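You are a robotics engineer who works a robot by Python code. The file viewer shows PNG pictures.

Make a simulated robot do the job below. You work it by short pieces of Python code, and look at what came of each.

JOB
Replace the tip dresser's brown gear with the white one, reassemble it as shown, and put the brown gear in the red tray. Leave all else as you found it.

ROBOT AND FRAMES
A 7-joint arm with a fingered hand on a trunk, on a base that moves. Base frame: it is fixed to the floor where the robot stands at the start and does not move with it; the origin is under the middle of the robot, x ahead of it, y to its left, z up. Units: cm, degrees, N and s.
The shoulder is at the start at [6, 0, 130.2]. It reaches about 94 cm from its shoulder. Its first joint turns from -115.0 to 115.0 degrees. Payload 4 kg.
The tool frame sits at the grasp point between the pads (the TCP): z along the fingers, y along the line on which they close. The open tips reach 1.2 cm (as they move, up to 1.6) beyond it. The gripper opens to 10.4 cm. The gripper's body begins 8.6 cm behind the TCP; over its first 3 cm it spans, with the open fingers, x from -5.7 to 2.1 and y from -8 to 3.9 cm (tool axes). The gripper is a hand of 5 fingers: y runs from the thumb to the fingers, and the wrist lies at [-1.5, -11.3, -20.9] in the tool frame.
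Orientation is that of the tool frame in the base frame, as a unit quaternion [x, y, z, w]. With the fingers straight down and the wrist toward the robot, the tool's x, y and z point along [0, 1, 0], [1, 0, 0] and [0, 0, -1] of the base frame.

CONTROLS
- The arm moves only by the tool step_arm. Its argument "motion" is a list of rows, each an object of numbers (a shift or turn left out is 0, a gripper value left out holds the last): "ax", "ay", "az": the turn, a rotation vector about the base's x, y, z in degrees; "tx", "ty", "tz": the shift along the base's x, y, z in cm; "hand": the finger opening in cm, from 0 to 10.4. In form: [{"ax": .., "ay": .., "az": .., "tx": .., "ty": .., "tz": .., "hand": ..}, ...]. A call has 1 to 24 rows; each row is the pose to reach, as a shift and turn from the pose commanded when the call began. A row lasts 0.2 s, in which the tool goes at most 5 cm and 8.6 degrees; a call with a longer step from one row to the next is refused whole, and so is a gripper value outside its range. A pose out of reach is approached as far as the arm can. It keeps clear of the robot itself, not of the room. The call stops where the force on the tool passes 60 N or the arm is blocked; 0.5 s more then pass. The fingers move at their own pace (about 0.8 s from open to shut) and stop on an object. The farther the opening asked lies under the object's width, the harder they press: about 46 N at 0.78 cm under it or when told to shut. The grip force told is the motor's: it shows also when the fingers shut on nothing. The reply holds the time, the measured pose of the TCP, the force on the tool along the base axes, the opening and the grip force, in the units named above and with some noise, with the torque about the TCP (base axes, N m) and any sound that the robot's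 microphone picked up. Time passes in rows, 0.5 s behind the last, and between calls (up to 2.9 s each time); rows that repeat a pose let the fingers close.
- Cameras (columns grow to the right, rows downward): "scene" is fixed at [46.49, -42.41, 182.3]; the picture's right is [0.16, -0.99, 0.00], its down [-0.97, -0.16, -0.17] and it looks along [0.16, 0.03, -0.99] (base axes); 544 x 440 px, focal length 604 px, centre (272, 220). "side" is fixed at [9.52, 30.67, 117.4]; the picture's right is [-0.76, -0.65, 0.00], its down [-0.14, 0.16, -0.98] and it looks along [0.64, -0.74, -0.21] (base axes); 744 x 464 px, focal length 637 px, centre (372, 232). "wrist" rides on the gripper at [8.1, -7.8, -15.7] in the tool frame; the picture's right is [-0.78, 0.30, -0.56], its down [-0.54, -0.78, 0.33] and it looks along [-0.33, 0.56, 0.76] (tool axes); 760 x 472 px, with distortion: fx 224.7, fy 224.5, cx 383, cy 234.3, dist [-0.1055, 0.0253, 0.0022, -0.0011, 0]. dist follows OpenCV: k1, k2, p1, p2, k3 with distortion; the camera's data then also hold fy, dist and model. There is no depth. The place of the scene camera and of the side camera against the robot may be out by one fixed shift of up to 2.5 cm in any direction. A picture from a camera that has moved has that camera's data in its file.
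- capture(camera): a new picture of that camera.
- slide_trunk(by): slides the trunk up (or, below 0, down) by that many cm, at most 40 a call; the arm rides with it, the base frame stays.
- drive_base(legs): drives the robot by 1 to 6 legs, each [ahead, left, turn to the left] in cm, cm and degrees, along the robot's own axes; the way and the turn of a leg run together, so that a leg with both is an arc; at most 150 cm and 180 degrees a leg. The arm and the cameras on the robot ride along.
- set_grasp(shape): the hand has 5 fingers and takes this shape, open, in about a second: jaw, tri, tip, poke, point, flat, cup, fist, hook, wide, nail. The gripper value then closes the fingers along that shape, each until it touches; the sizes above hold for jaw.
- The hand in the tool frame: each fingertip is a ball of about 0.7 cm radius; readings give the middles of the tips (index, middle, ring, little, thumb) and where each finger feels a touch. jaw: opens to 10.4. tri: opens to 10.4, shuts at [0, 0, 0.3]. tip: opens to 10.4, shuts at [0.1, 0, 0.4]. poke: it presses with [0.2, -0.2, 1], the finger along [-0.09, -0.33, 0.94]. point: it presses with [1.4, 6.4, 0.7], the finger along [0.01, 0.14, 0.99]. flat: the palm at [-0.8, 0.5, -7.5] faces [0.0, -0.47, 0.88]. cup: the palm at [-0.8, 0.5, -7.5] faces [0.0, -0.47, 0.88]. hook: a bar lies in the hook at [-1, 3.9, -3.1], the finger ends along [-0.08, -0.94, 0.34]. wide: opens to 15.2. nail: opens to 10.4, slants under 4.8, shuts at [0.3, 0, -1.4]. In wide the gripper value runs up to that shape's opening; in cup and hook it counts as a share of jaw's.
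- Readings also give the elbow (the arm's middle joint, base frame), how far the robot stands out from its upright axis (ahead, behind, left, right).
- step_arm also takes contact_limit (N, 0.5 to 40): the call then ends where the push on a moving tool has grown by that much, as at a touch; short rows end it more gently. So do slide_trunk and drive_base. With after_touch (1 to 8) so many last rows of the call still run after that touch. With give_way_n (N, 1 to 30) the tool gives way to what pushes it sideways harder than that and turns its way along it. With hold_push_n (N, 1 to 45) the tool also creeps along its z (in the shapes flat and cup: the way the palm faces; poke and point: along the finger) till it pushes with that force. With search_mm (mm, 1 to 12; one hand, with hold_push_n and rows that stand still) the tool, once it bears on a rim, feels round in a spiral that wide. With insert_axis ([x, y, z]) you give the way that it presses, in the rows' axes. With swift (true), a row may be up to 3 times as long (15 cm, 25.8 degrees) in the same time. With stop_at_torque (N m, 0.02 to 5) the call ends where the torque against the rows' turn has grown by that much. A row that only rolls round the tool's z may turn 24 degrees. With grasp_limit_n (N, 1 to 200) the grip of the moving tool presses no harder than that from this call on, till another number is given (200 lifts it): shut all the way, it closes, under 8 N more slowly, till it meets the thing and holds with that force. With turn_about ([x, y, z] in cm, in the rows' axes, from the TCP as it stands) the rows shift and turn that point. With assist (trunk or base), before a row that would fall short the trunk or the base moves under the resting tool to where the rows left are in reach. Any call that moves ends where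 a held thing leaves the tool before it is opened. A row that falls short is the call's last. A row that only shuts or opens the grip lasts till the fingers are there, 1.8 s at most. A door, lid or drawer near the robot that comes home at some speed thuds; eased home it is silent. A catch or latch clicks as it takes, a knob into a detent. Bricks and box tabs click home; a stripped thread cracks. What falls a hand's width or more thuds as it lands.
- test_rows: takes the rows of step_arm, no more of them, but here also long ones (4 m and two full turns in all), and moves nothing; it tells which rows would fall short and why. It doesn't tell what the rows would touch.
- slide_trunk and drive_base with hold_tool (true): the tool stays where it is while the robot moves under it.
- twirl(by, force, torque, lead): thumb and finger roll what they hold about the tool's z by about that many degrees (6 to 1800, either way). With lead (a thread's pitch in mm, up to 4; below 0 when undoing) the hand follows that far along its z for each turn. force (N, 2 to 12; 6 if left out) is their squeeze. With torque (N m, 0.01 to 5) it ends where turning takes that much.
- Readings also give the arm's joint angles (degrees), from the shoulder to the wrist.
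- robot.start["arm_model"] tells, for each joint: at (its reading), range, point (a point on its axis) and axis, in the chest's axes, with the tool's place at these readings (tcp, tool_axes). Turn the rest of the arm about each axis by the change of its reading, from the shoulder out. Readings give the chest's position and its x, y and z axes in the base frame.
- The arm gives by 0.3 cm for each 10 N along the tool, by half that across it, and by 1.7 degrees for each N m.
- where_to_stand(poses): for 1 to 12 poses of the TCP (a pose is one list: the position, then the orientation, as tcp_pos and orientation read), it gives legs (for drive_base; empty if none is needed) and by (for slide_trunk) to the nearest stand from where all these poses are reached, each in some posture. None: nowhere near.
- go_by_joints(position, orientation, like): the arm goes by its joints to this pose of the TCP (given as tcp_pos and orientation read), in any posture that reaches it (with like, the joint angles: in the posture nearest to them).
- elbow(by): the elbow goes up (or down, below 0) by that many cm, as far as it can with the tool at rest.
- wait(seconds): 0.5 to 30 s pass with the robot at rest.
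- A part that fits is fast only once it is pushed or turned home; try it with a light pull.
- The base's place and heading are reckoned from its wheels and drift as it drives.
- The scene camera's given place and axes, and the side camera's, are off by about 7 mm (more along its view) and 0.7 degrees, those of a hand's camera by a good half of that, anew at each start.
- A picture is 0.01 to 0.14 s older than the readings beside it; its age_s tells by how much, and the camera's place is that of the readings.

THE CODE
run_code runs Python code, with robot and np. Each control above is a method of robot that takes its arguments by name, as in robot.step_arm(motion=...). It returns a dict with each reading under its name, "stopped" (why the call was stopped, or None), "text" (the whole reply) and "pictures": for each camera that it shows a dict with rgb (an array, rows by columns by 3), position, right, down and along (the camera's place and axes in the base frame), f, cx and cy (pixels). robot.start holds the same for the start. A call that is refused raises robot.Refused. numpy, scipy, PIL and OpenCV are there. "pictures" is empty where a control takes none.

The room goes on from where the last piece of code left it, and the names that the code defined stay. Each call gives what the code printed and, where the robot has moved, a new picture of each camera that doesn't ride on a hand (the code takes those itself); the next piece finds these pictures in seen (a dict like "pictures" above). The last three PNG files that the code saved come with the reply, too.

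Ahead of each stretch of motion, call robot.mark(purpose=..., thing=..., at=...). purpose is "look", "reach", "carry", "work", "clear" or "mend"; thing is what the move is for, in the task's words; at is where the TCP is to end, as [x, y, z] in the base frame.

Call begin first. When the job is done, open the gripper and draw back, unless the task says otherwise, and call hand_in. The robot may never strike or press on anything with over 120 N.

Request:
begin()

```text
The code runs in /workdir/runs/start0.
time: 0.0
tcp_pos: [21.13, -38.73, 105.75]
orientation: [0.707, 0.707, -0.002, 0.0]
ft_force: [-0.7, -0.5, -0.2]
wrist_torque: [-0.03, 0.01, 0.0]
opening: 10.35
gripper_force: 0.1
shape: jaw
fingertips: [[0.59, 5.84, 0.34], [-1.14, 5.92, 0.39], [-2.72, 5.91, -0.09], [-4.28, 5.79, -1.9], [0.01, -5.85, 0.15]]
joint angles: [77.4, 40.8, -8.7, 109.4, -115.0, -48.0, 42.9]
elbow: [10.9, -22.22, 156.87]
trunk travel left (down, up): [-88.2, 10.8]
robot x, y, heading: [-0.27, 0.15, -0.1]
stands out: [28.8, 27.6, 27.6, 46.1]
chest position: [0.1, -0.08, 130.14]
chest axes: [[1.0, 0.0, -0.0003], [0.0, 1.0, 0.0009], [0.0003, -0.0009, 1.0]]
at 0 s; pictures: scene, side
```

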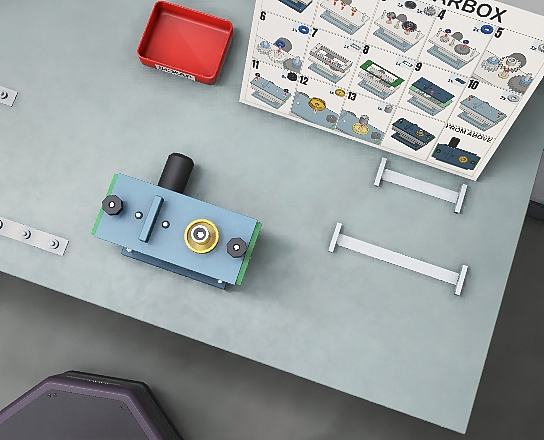

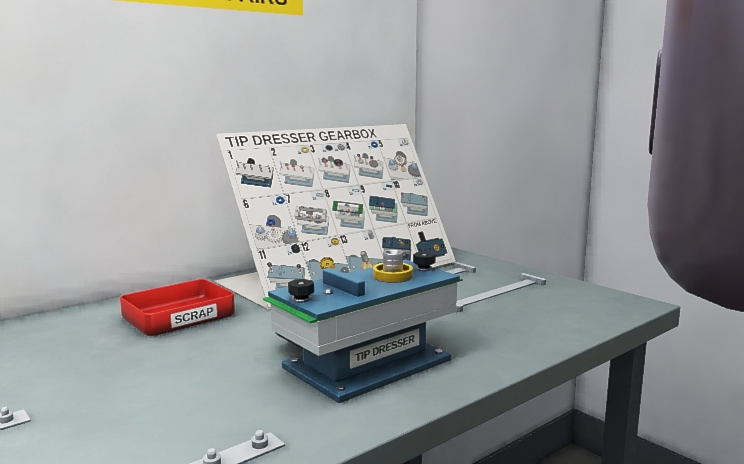

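```python
from PIL import Image
import numpy as np, cv2
print(robot.start.keys())
print(robot.start['arm_model'])
P={}
for c in ['scene','side','wrist']:
    r=robot.capture(camera=c); p=r['pictures'][c]; P[c]=p
    print(c,{k:v for k,v in p.items() if k!='rgb'})
def sv(a,name,box=None,s=3):
    im=Image.fromarray(a)
    if box: im=im.crop(box)
    im=im.resize((int(im.width*s),int(im.height*s)),Image.LANCZOS); im.save(name)
sv(P['scene']['rgb'],'a.png',(230,0,544,190),5)
sv(P['side']['rgb'],'b.png',(200,110,480,410),5)
sv(P['wrist']['rgb'],'c.png',None,2)
```

```text
dict_keys(['stopped', 'text', 'time', 'tcp_pos', 'orientation', 'ft_force', 'wrist_torque', 'opening', 'gripper_force', 'shape', 'fingertips', 'joint angles', 'elbow', 'trunk travel left (down, up)', 'robot x, y, heading', 'stands out', 'chest position', 'chest axes', 'pictures', 'arm_model'])
{'at': [77.44, 40.78, -8.7, 109.4, -115.04, -48.04, 42.94], 'range': [[-112.0, 112.0], [-18.0, 155.0], [-147.0, 147.0], [2.0, 152.0], [-164.0, 164.0], [-115.0, 115.0], [-172.0, 172.0]], 'point': [[5.96, 0.11, -9.99], [5.96, 0.12, 0.01], [7.45, -6.57, 7.97], [10.92, -22.17, 26.54], [10.56, -27.87, 16.9], [9.78, -39.99, -3.57], [13.99, -40.0, -9.16]], 'axis': [[0.0003, -0.0009, -1.0], [0.9761, 0.2175, 0.0001], [0.1418, -0.6369, 0.7578], [0.9898, 0.103, -0.0986], [-0.0327, -0.5091, -0.8601], [-0.5448, 0.7305, -0.4117], [0.6012, -0.002, -0.7991]], 'slides': [False, False, False, False, False, False, False], 'tcp': [21.11, -38.55, -24.5], 'tool_axes': [[-0.0006, 1.0, -0.003], [1.0, 0.0006, -0.0007], [-0.0007, -0.003, -1.0]]}
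scene {'position': array([ 46.49, -42.41, 182.3 ]), 'right': array([ 0.1632, -0.9866,  0.    ]), 'down': array([-0.9729, -0.1609, -0.1661]), 'along': array([ 0.1639,  0.0271, -0.9861]), 'f': 604.4, 'cx': 272.0, 'cy': 220.0, 'age_s': 0.048}
side {'position': array([  9.52,  30.67, 117.4 ]), 'right': array([-0.7586, -0.6515,  0.    ]), 'down': array([-0.1378,  0.1604, -0.9774]), 'along': array([ 0.6368, -0.7415, -0.2115]), 'f': 637.4, 'cx': 372.0, 'cy': 232.0, 'age_s': 0.027}
wrist {'position': array([ 13.23, -30.61, 121.52]), 'right': array([ 0.2966, -0.7754,  0.5575]), 'down': array([-0.7772, -0.5352, -0.3309]), 'along': array([ 0.555 , -0.3351, -0.7614]), 'f': 224.7, 'cx': 383.0, 'cy': 234.3, 'fy': 224.5, 'dist': array([-0.1055,  0.0253,  0.0022, -0.0011,  0.    ]), 'model': 'radial', 'age_s': 0.041}
at 0 s; pictures: a.png, b.png, c.png
```

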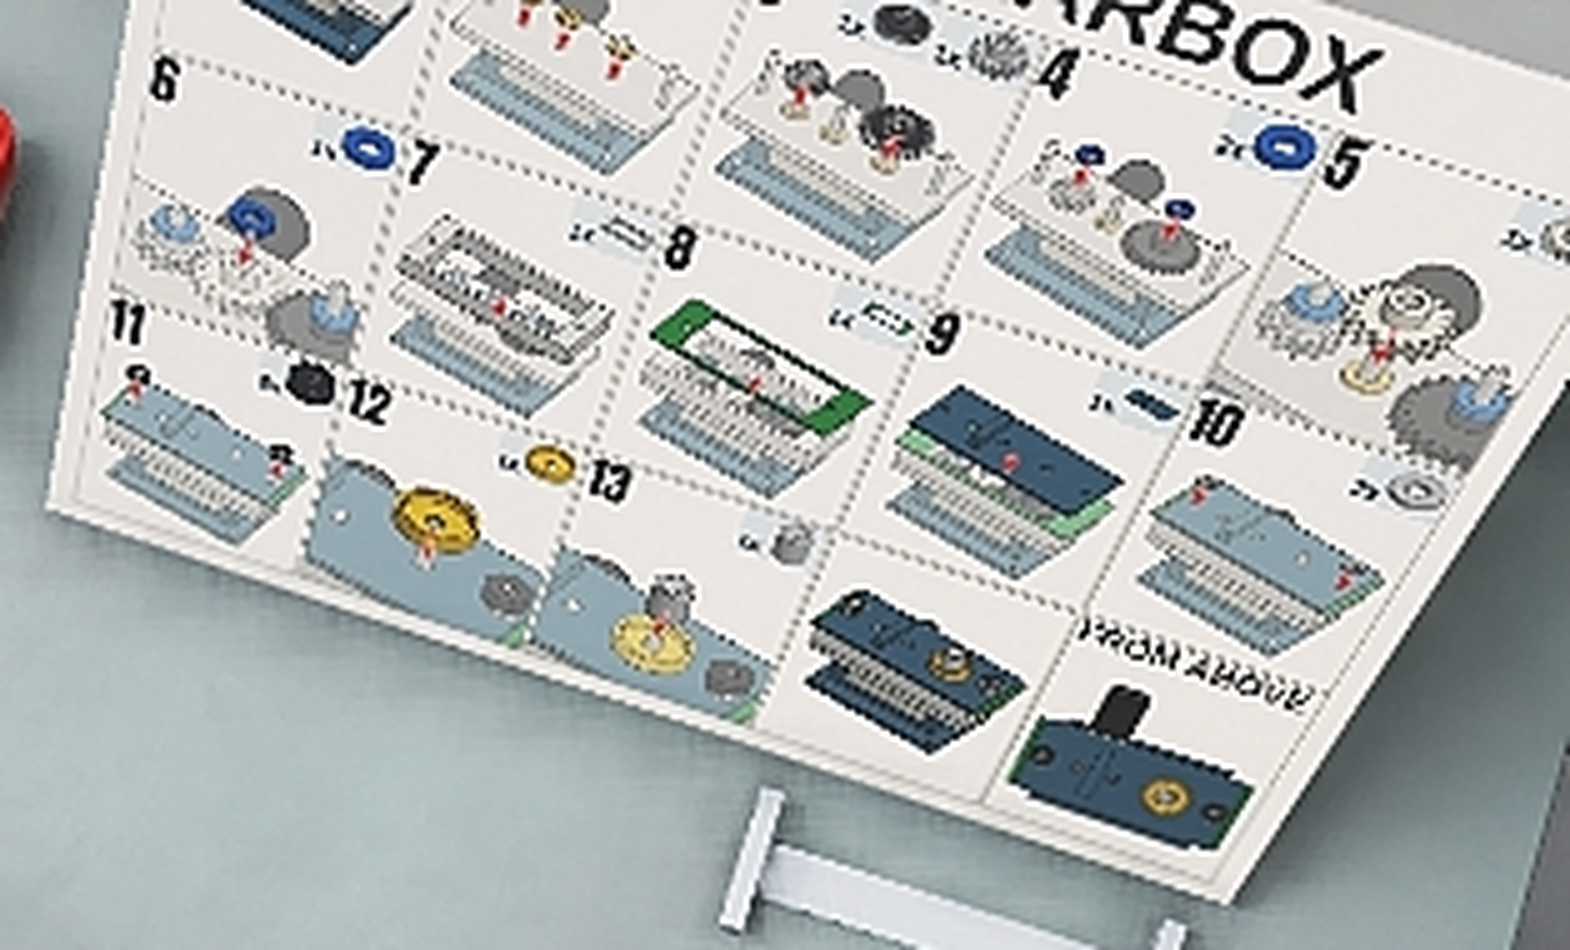

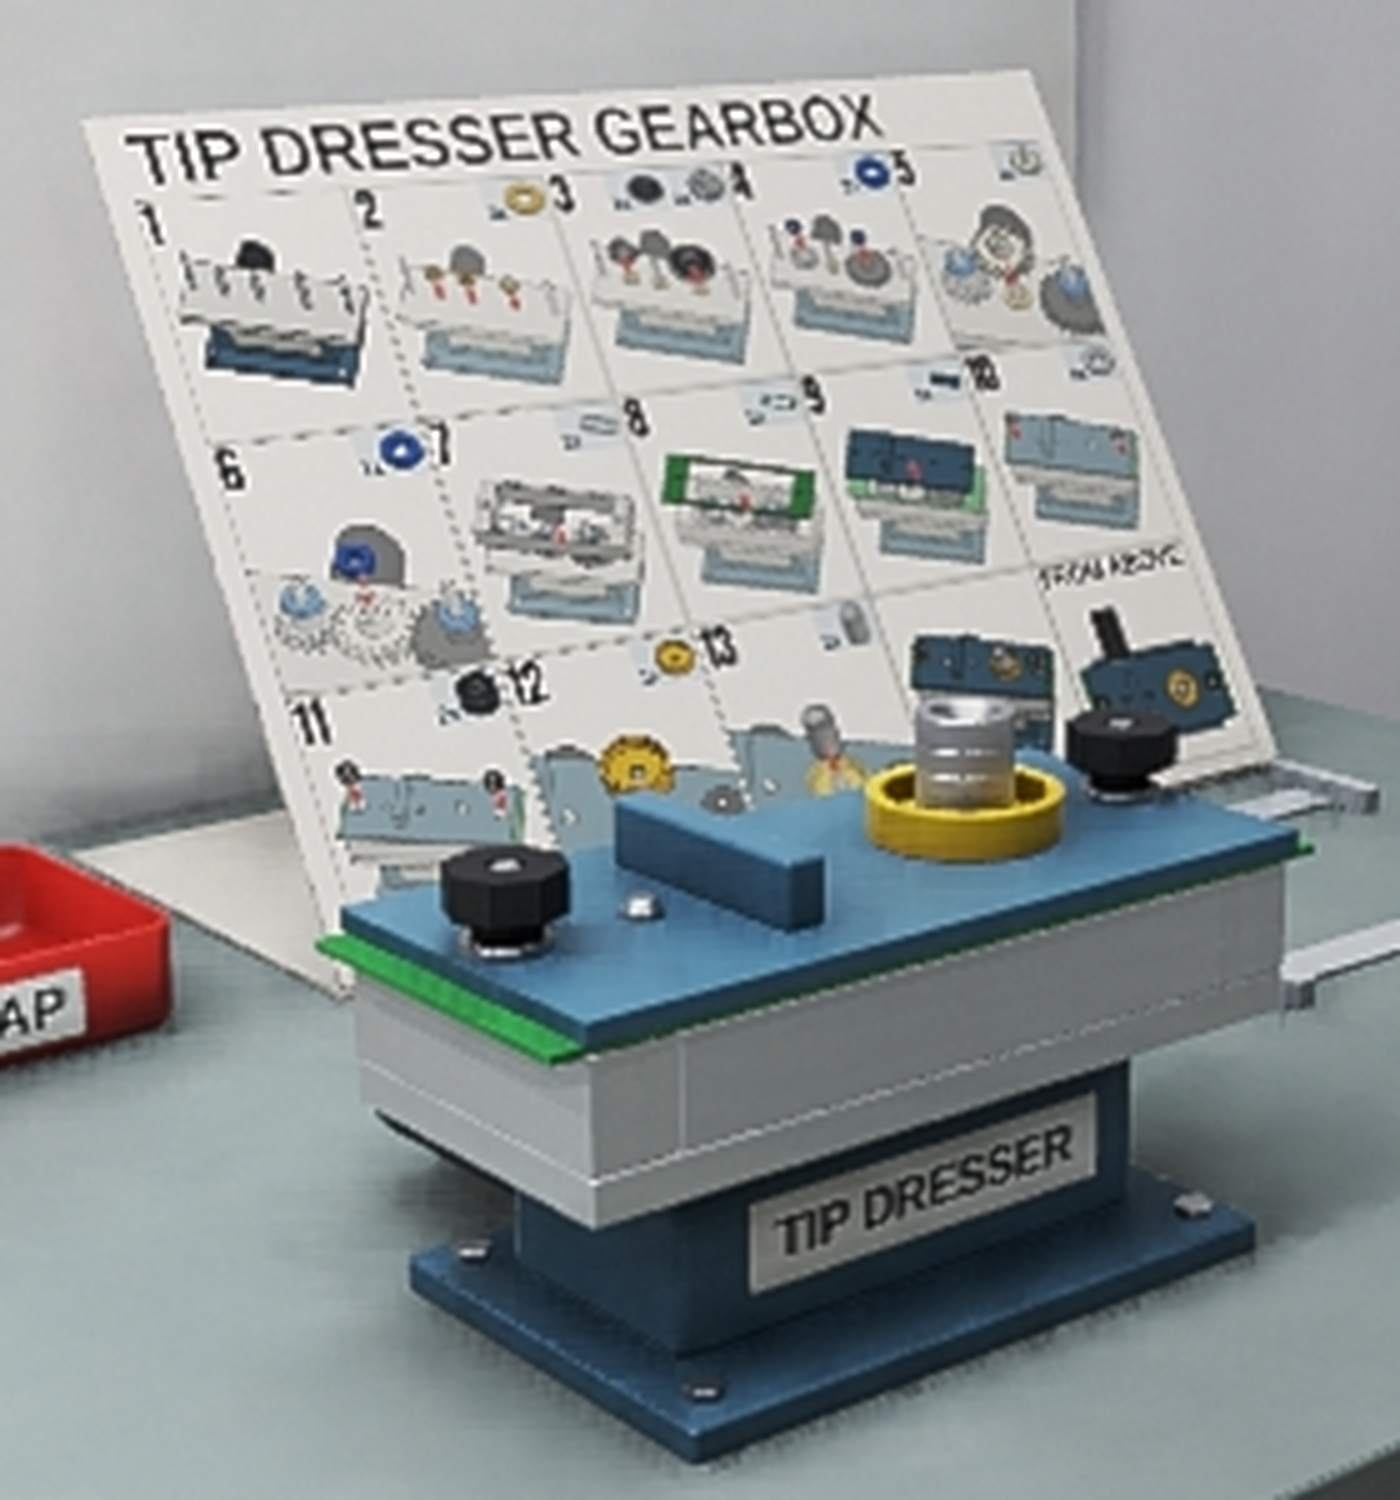

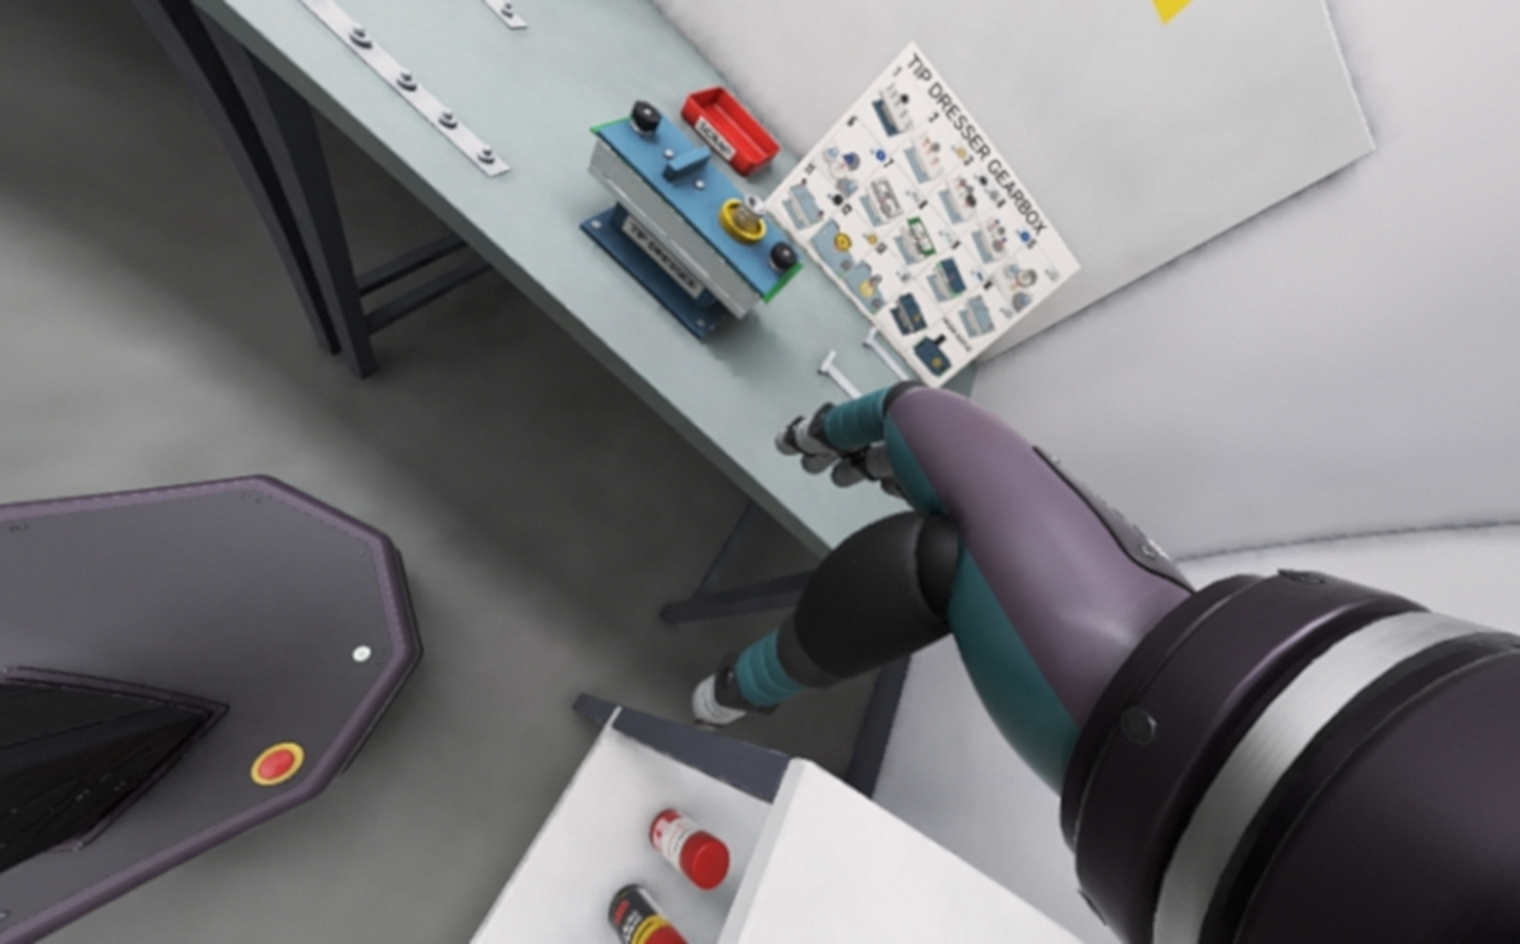

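```python
def cap(c,n=1):
    ps=[robot.capture(camera=c)['pictures'][c] for i in range(n)]
    p=dict(ps[-1]); p['rgb']=np.mean([q['rgb'].astype(float) for q in ps],0).round().astype(np.uint8)
    for k in ['position','right','down','along']: p[k]=np.mean([q[k] for q in ps],0)
    return p
P0={c:cap(c,8) for c in ['scene','side','wrist']}
from PIL import ImageDraw
def svg(a,name,box=None,s=3,g=10):
    im=Image.fromarray(a)
    if box is None: box=(0,0,im.width,im.height)
    box=tuple(int(b) for b in box)
    im=im.crop(box); im=im.resize((int(im.width*s),int(im.height*s)),Image.BICUBIC)
    d=ImageDraw.Draw(im)
    if g:
        for x in range((box[0]//g+1)*g,box[2],g):
            X=(x-box[0]+.5)*s; d.line([(X,0),(X,8)],fill=(255,0,0)); d.text((X+2,8),str(x),fill=(255,0,0))
        for y in range((box[1]//g+1)*g,box[3],g):
            Y=(y-box[1]+.5)*s; d.line([(0,Y),(8,Y)],fill=(255,0,0)); d.text((10,Y-4),str(y),fill=(255,0,0))
    im.save(name)
svg(P0['scene']['rgb'],'a.png',(80,140,280,300),7)
svg(P0['side']['rgb'],'b.png',(250,230,480,410),6)
svg(P0['wrist']['rgb'],'c.png',(100,0,420,200),5,20)
```

```text
at 0 s; pictures: a.png, b.png, c.png
```

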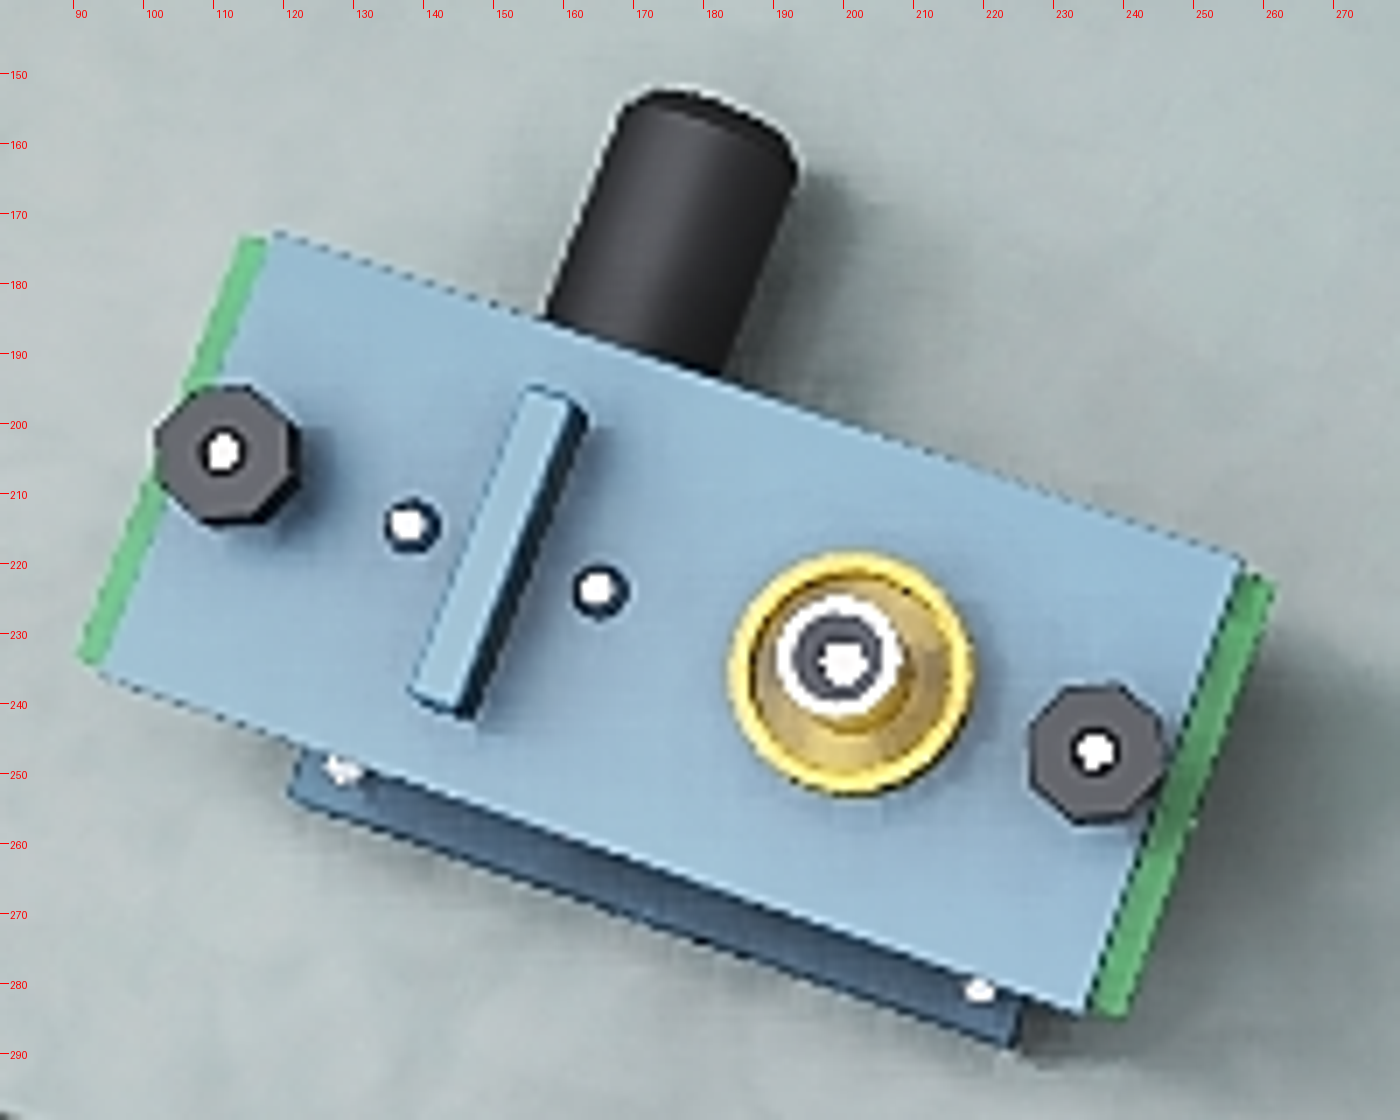

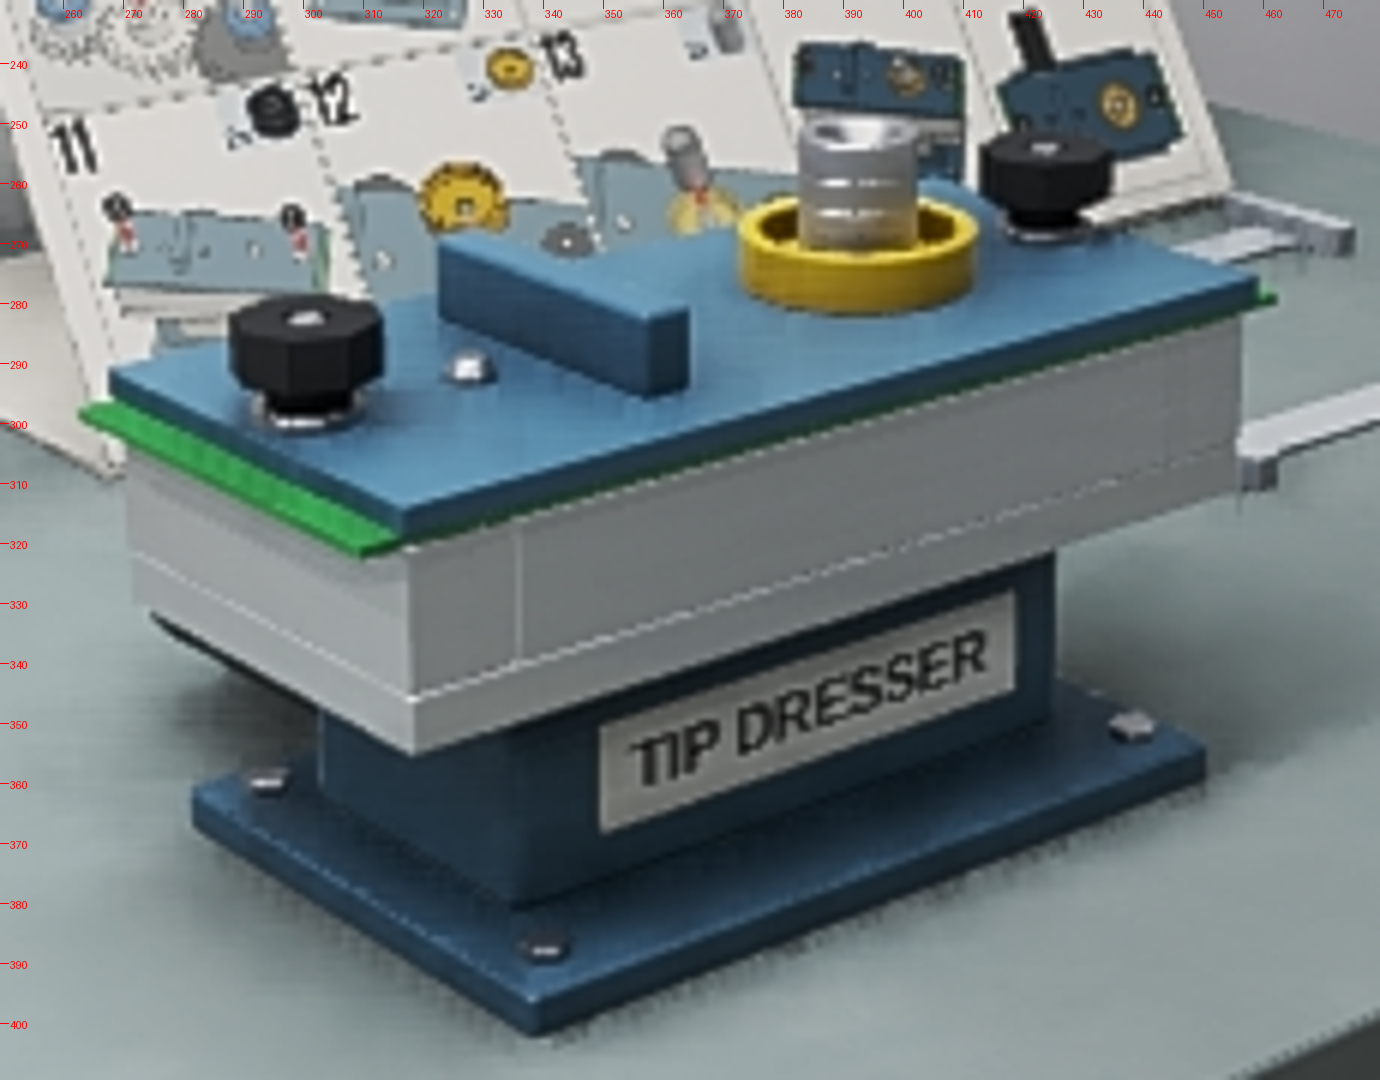

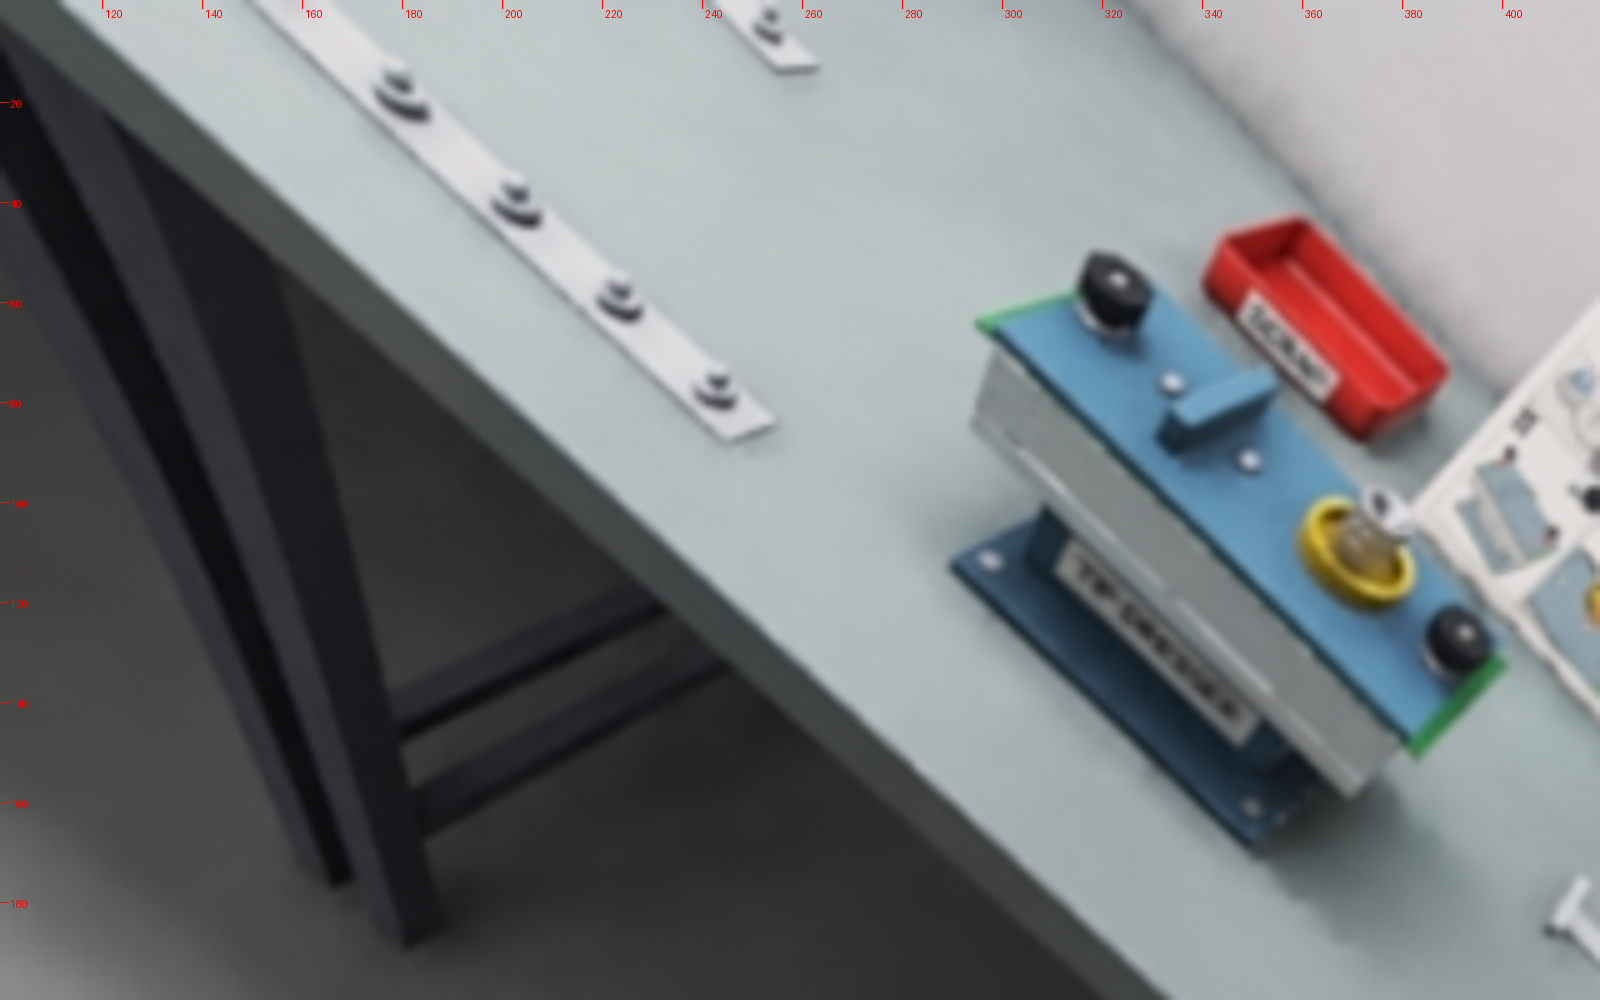

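```python
from scipy.spatial.transform import Rotation as Rot
from scipy.optimize import least_squares
np.set_printoptions(precision=2,suppress=True,linewidth=150)
def ray(p,u,v):
    if 'dist' in p:
        K=np.array([[p['f'],0,p['cx']],[0,p['fy'],p['cy']],[0,0,1]])
        x,y=cv2.undistortPointsIter(np.array([[[u,v]]],float),K,np.array(p['dist']),None,None,(3,100,1e-9))[0,0]
    else: x,y=(u-p['cx'])/p['f'],(v-p['cy'])/p['f']
    d=x*p['right']+y*p['down']+p['along']; return np.array(p['position']),d/np.linalg.norm(d)
def proj(p,X):
    X=np.asarray(X,float); d=X-p['position']; z=d@p['along']; x=d@p['right']/z; y=d@p['down']/z
    if 'dist' in p:
        k1,k2,p1,p2,k3=p['dist']; r2=x*x+y*y; k=1+k1*r2+k2*r2*r2
        x,y=x*k+2*p1*x*y+p2*(r2+2*x*x),y*k+p1*(r2+2*y*y)+2*p2*x*y
        return np.stack([p['f']*x+p['cx'],p['fy']*y+p['cy']],-1)
    return np.stack([p['f']*x+p['cx'],p['f']*y+p['cy']],-1)
def tri(*obs):
    A=np.zeros((3,3));b=np.zeros(3);rs=[]
    for p,u,v in obs:
        o,d=ray(p,u,v);M=np.eye(3)-np.outer(d,d);A+=M;b+=M@o;rs.append((o,M))
    X=np.linalg.solve(A,b); return X,np.array([np.linalg.norm(M@(X-o)) for o,M in rs])
def onz(p,u,v,z):
    o,d=ray(p,u,v); return o+d*(z-o[2])/d[2]
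S,D,W=P0['scene'],P0['side'],P0['wrist']
pts={'knobL':((111,204),(300.3,282),(323,55.5)),'knobR':((235.7,246.5),(423.5,254),(392.5,126)),'cut':((199,233),(392.5,251.5),(376,100.5)),
'shaft1':((137.5,214.3),(327.3,289.7),(334,75.8)),
'covFL':((93.5,235.5),(316,314),(299.5,65)),'covFR':((234,284),(459,275),(380.5,146.5)),'covBL':((118.5,172.5),(267.5,290.5),None),
'boltFL':((128.3,249.3),(340,386.5),(297.7,111.5)),'boltFR':((219.3,281),(438,349.5),(350,161)),
'ribF':((142,239.5),(359,281.5),(334,81.5)),'ribB':((158,196),(326,269),(354,74.5))}
for k,(a,b,c) in pts.items():
    print(k,*tri((S,*a),(D,*b)), *(tri((S,*a),(D,*b),(W,*c)) if c else ()), *(tri((S,*a),(W,*c)) if c else ()))
svg(P0['scene']['rgb'],'a.png',(0,70,140,270),6)
svg(P0['side']['rgb'],'b.png',(0,380,300,464),5)
svg(P0['scene']['rgb'],'c.png',(310,140,490,310),6)
```

```text
knobL [ 59.68 -16.33  96.73] [0.6 0.6] [ 59.63 -16.38  96.24] [0.4  0.91 0.59] [ 59.38 -16.48  95.73] [0.01 0.01]
knobR [ 56.55 -35.27  96.91] [0.57 0.57] [ 56.43 -35.27  96.35] [0.4  0.92 0.66] [ 56.23 -35.38  95.67] [0.11 0.11]
cut [ 57.44 -29.91  98.1 ] [0.57 0.57] [ 57.31 -29.79  97.61] [0.47 0.85 0.6 ] [ 57.13 -29.88  97.  ] [0.22 0.22]
shaft1 [ 59.08 -20.01  95.1 ] [0.62 0.62] [ 59.02 -20.05  94.66] [0.44 0.88 0.52] [ 58.72 -20.19  94.25] [0.03 0.03]
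covFL [ 54.99 -14.15  94.65] [0.61 0.61] [ 55.01 -14.34  94.2 ] [0.45 0.9  0.57] [ 54.62 -14.54  93.91] [0.18 0.18]
covFR [ 51.38 -35.84  94.94] [0.56 0.56] [ 51.17 -35.71  94.39] [0.46 0.92 0.72] [ 51.01 -35.81  93.59] [0.23 0.23]
covBL [ 64.82 -15.85  94.79] [0.59 0.59]
boltFL [ 54.58 -17.26  85.43] [0.63 0.63] [ 54.53 -17.38  85.05] [0.45 0.86 0.46] [ 54.13 -17.56  84.84] [0.04 0.04]
boltFR [ 52.03 -32.71  85.67] [0.68 0.68] [ 51.88 -32.72  85.28] [0.52 0.92 0.51] [ 51.51 -32.85  84.89] [0.15 0.15]
ribF [ 55.49 -21.66  96.4 ] [0.71 0.71] [ 55.35 -21.55  95.98] [0.59 0.95 0.55] [ 55.   -21.69  95.52] [0.23 0.23]
ribB [ 62.01 -22.76  96.47] [0.6 0.6] [ 61.98 -22.81  96.07] [0.44 0.84 0.47] [ 61.67 -22.96  95.7 ] [0.04 0.04]
at 0 s; pictures: a.png, b.png, c.png
```

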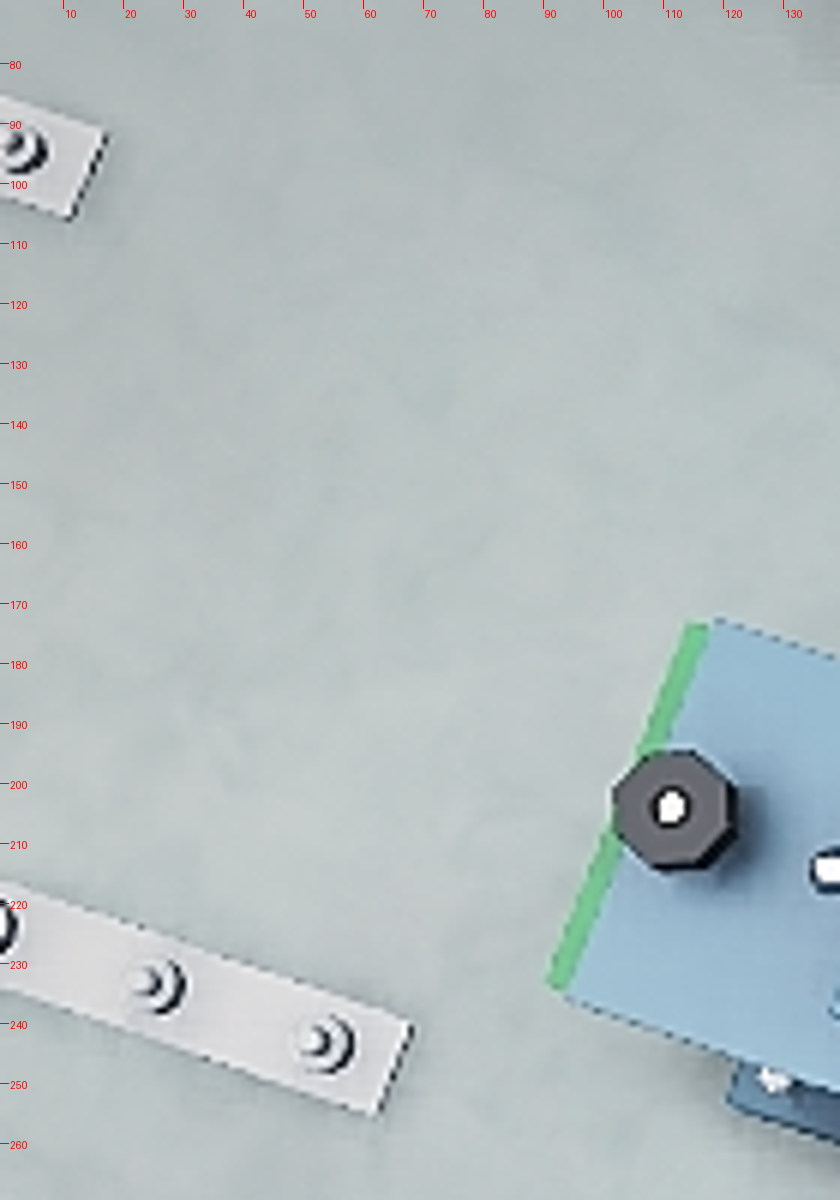

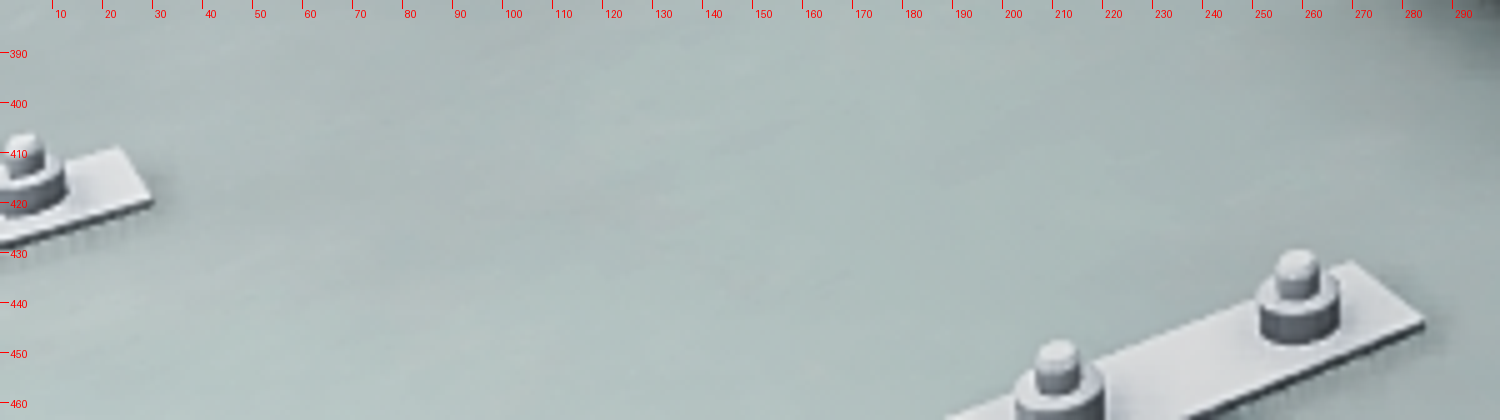

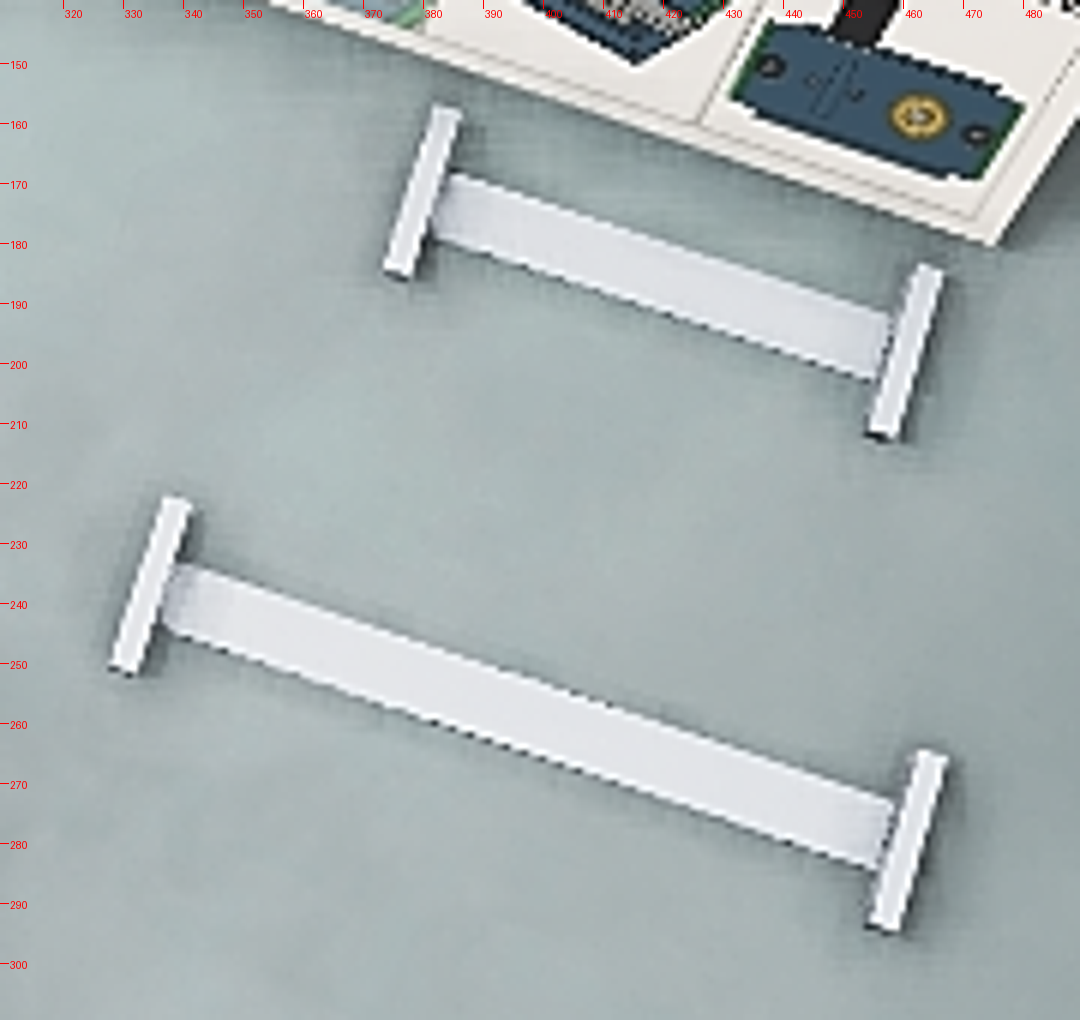

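```python
print('peg1',tri((S,51.5,243),(W,243.5,74.5)),tri((S,51.5,243),(D,259.3,431)))
print('peg2',tri((S,23.5,233.2),(W,224,55.5)),tri((S,23.5,233.2),(D,211,449)))
print('pegB',tri((S,0,92.5),(W,254,1.5)),tri((S,0,92.5),(D,4.5,407.5)))
for n,uv in {'p3':(203,35),'p4':(179.5,13.5)}.items(): print(n,onz(W,*uv,85.6))
for n,uv in {'r1L':(379.7,171.3),'r1R':(460.2,197.8),'r2L':(334.5,236.8),'r2R':(460.7,279.5)}.items(): print(n,onz(S,*uv,84.8))
for n,uv in {'tray':(184,42),'trayFL':(137,58),'trayFR':(214,79),'trayBR':(235,22),'trayBL':(160,0)}.items(): print(n,onz(S,*uv,87))
for n,uv in {'sheetBL':(239,102),'sheetBR':(475,180),'tabcorner':(465,433),'tabedge':(0,273)}.items(): print(n,onz(S,*uv,84))
def Ryaw(a): return Rot.from_euler('z',a,degrees=True)*Rot.from_matrix(np.array([[0,1,0],[1,0,0],[0,0,-1]]).T)
def pose(p,a): return list(map(float,p))+list(map(float,Ryaw(a).as_quat()))
for nm,ps in {'main':[pose([57,-30,96],-9.4),pose([59,-16,95],-9.4),pose([58,10,85],-9.4),pose([80,0,85],-9.4),pose([85,-20,88],-9.4)],
 'gask':[pose([58,-26,93],-9.4),pose([53,-62,85],-9.4)],
 'covA':[pose([58,-22,95],80.6),pose([63,-63,86],80.6)],
 'covB':[pose([58,-22,95],-99.4),pose([63,-63,86],-99.4)]}.items():
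    r=robot.where_to_stand(poses=ps); print(nm,r['text'] if isinstance(r,dict) else r)
```

```text
peg1 (array([53.13, -5.19, 84.97]), array([0.14, 0.14])) (array([53.49, -4.87, 85.7 ]), array([0.61, 0.61]))
peg2 (array([53.94, -0.39, 85.17]), array([0.1, 0.1])) (array([54.32,  0.01, 85.68]), array([0.65, 0.65]))
pegB (array([76.78,  9.05, 85.02]), array([0.19, 0.19])) (array([76.81,  9.34, 85.81]), array([0.51, 0.51]))
p3 [54.45  4.06 85.6 ]
p4 [55.08  8.64 85.6 ]
r1L [ 73.69 -56.02  84.8 ]
r1R [ 71.41 -69.69  84.8 ]
r2L [ 61.62 -50.22  84.8 ]
r2R [ 58.07 -71.27  84.8 ]
tray [ 89.88 -20.23  87.  ]
trayFL [ 85.78 -13.    87.  ]
trayFR [ 84.23 -26.38  87.  ]
trayBR [ 94.83 -28.07  87.  ]
trayBL [ 96.71 -14.77  87.  ]
sheetBL [ 82.04 -30.83  84.  ]
sheetBR [ 75.03 -72.01  84.  ]
tabcorner [ 34.55 -74.84  84.  ]
tabedge [46.99  2.48 84.  ]
main legs: [[15.0, -7.5, 0.0]]
by: -10.0
gask legs: [[7.5, -15.0, 0.0]]
by: -10.0
covA legs: [[30.0, -30.0, 0.0]]
by: -10.0
covB legs: [[22.5, -15.0, 0.0]]
by: 0.0
at 0 s; pictures: scene, side
```

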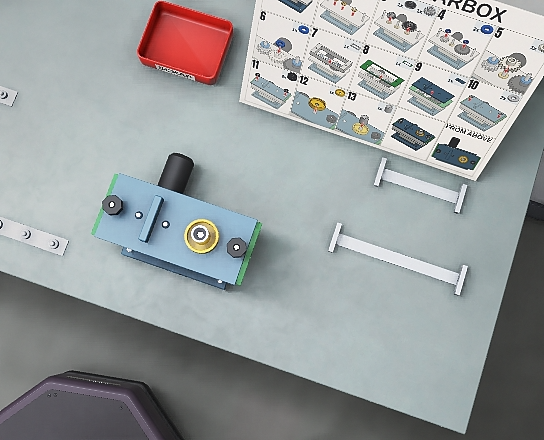

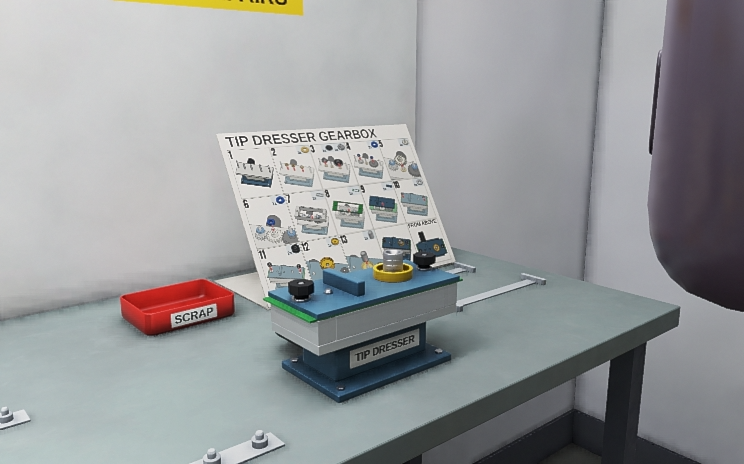

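```python
for n,uv in {'legFL':(182,188),'legBL?':(167,176),'cartleg':(289,352),'legR':(333,306)}.items(): print(n,onz(W,*uv,0))
for z in (30,50,70,85): print(z,onz(W,308,354,z),onz(W,400,381,z))
print(onz(W,112,0,84),onz(W,150,0,84))
AM=robot.start['arm_model']
q0=np.array(AM['at']);PT=np.array(AM['point']);AX=np.array(AM['axis']);AX/=np.linalg.norm(AX,axis=1)[:,None];RG=np.array(AM['range'])
def fk(q):
    R=np.eye(3);t=np.zeros(3);el=None
    for i in range(7):
        if i==3: el=R@PT[3]+t
        Ri=Rot.from_rotvec(AX[i]*np.radians(q[i]-q0[i])).as_matrix()
        t=t+R@(PT[i]-Ri@PT[i]);R=R@Ri
    return R@np.array(AM['tcp'])+t,R@np.array(AM['tool_axes']).T,el
def ik(p,yaw,st,qi=None):
    # st: x,y,z,heading
    H=Rot.from_euler('z',st[3],degrees=True)
    pl=H.inv().apply(np.array(p)-np.array(st[:3]));Rl=(H.inv()*Ryaw(yaw))
    mid=RG.mean(1);hw=(RG[:,1]-RG[:,0])/2
    def f(q):
        t,R,_=fk(q); return np.r_[t-pl,30*(Rot.from_matrix(R)*Rl.inv()).as_rotvec(),0.3*((q-mid)/hw)**3]
    s=least_squares(f,q0 if qi is None else qi,bounds=(RG[:,0],RG[:,1]),max_nfev=60)
    return s.x,np.linalg.norm(s.fun[:6]),np.min(np.minimum(s.x-RG[:,0],RG[:,1]-s.x)),H.apply(fk(s.x)[2])+st[:3]
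T={'cut':([57,-30,96],-9.4),'knobL':([59,-16,95],-9.4),'p1':([53,-5,85],-9.4),'p6':([57,18,85],-9.4),'pB':([77,9,85],-9.4),'pB4':([80,28,85],-9.4),'tray':([89,-20,87],-9.4),
'gask':([60,-61,85],-9.4),'cov':([58,-22,95],-99.4),'covR':([73,-59,86],-99.4),'covA':([58,-22,95],80.6),'covRA':([73,-59,86],80.6)}
for st in ([20,-12,130,-9.4],[20,-12,120,-9.4],[18,-16,120,-9.4]):
    print(st)
    for k,(p,a) in T.items():
        q,e,m,el=ik(p,a,st); print('  ',k,q.round(0),round(e,2),round(m),el.round(0))
```

```text
legFL [57.12 22.65  0.  ]
legBL? [58.43 31.03 -0.  ]
cartleg [ 13.34 -60.26   0.  ]
legR [ 42.16 -71.36   0.  ]
30 [ 15.06 -59.78  30.  ] [  18.06 -104.51   30.  ]
50 [ 14.66 -53.41  50.  ] [ 17.01 -88.36  50.  ]
70 [ 14.26 -47.03  70.  ] [ 15.95 -72.21  70.  ]
85 [ 13.96 -42.25  85.  ] [ 15.16 -60.1   85.  ]
[48.85 13.24 84.  ] [54.65 13.12 84.  ]
[20, -12, 130, -9.4]
   cut [ 31.  51.   0. 131. -29. -39.  -2.] 0.0 21 [ 47. -31. 152.]
   knobL [  1.  55.   3. 136.   3. -48.  -3.] 0.0 16 [ 54. -18. 150.]
   p1 [-29.  79.   5. 129.  24. -65.  11.] 0.0 23 [ 58.  -1. 137.]
   p6 [-48.  75.  21. 102.  66. -53. -18.] 0.0 50 [ 52.   8. 139.]
   pB [-43.  75.  -6.  85.  65. -21. -25.] 0.0 67 [ 54.   6. 139.]
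   pB4 [-42.  91.  26.  48.  91. -46. -75.] 0.0 46 [ 55.   6. 129.]
   tray [-4. 77. -3. 72. -4. -6.  8.] 0.0 70 [ 60. -16. 138.]
   gask [ 35.  87. -33.  68. -74. -51.  58.] 0.0 64 [ 51. -38. 132.]
   cov [  3.  56.  18. 119. 100. -52.  -6.] 0.01 33 [ 54. -19. 150.]
   covR [ 13.  90. -31.  51. -10.  32.  87.] 0.0 49 [ 58. -26. 130.]
   covA [  -2.   62.  -30.  110. -105.  -65.    7.] 0.0 42 [ 56. -17. 147.]
   covRA [ 41. 107. -68.   2. -85. -91.  44.] 6.01 0 [ 47. -39. 120.]
[20, -12, 120, -9.4]
   cut [ 18.  29. -14. 136. -52. -30.  27.] 0.0 16 [ 41. -21. 150.]
   knobL [ 33.  36.  37. 143.  28. -35. -37.] 0.0 9 [ 41. -27. 148.]
   p1 [-23.  59.  12. 142.  30. -60.   2.] 0.0 10 [ 55.  -6. 138.]
   p6 [-45.  59.  25. 111.  76. -52. -27.] 0.0 41 [ 50.   5. 138.]
   pB [-38.  60.   1.  94.  78. -23. -45.] 0.0 58 [ 53.   2. 137.]
   pB4 [-58.  74. -10.  59. -42.  33.  90.] 0.0 54 [ 48.  13. 129.]
   tray [-3. 63. -2. 80. -0. -0.  3.] 0.0 72 [ 57. -16. 136.]
   gask [ 33.  73. -36.  77. -81. -54.  63.] 0.0 61 [ 51. -35. 130.]
   cov [-61.  53. -55. 124.  12.  31.  95.] 0.01 28 [ 44.   9. 141.]
   covR [  5.  81. -44.  61.  14.  34.  68.] 0.0 59 [ 59. -22. 126.]
   covA [  -8.   47.  -38.  114. -114.  -72.   16.] 0.0 38 [ 51. -13. 144.]
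   covRA [  41.   99.  -67.    2.  -85. -100.   48.] 4.17 0 [ 48. -39. 114.]
[18, -16, 120, -9.4]
   cut [ 36.  29.  16. 138. -19. -21.  -4.] 0.0 14 [ 36. -29. 151.]
   knobL [ 15.  34.  29. 140.  34. -34. -32.] 0.0 12 [ 42. -25. 149.]
   p1 [-33.  56.  10. 137.  38. -51.   2.] 0.0 15 [ 50.  -5. 140.]
   p6 [-45.  62.  28. 103.  80. -54. -35.] 0.0 49 [ 49.   1. 136.]
   pB [-63.  69. -31.  86. -11.   6.  67.] 0.0 49 [ 43.   9. 133.]
   pB4 [-59.  81. -11.  43. -33.  40.  81.] 0.0 41 [ 46.   9. 125.]
   tray [-10.  65.  -6.  76.  -7.   3.  16.] 0.0 74 [ 56. -16. 135.]
   gask [ 31.  69. -31.  84. -80. -48.  59.] 0.0 67 [ 49. -38. 132.]
   cov [-63.  53. -53. 119.   9.  37. 102.] 0.01 33 [ 40.   6. 141.]
   covR [  8.  75. -28.  63. -16.  36.  89.] 0.01 61 [ 56. -27. 129.]
   covA [ -13.   46.  -36.  115. -111.  -68.   21.] 0.0 37 [ 49. -15. 145.]
   covRA [  37.  100.  -67.    2.  -84. -100.   51.] 2.83 0 [ 48. -42. 114.]
at 0 s; pictures: none, as the robot has not moved
```

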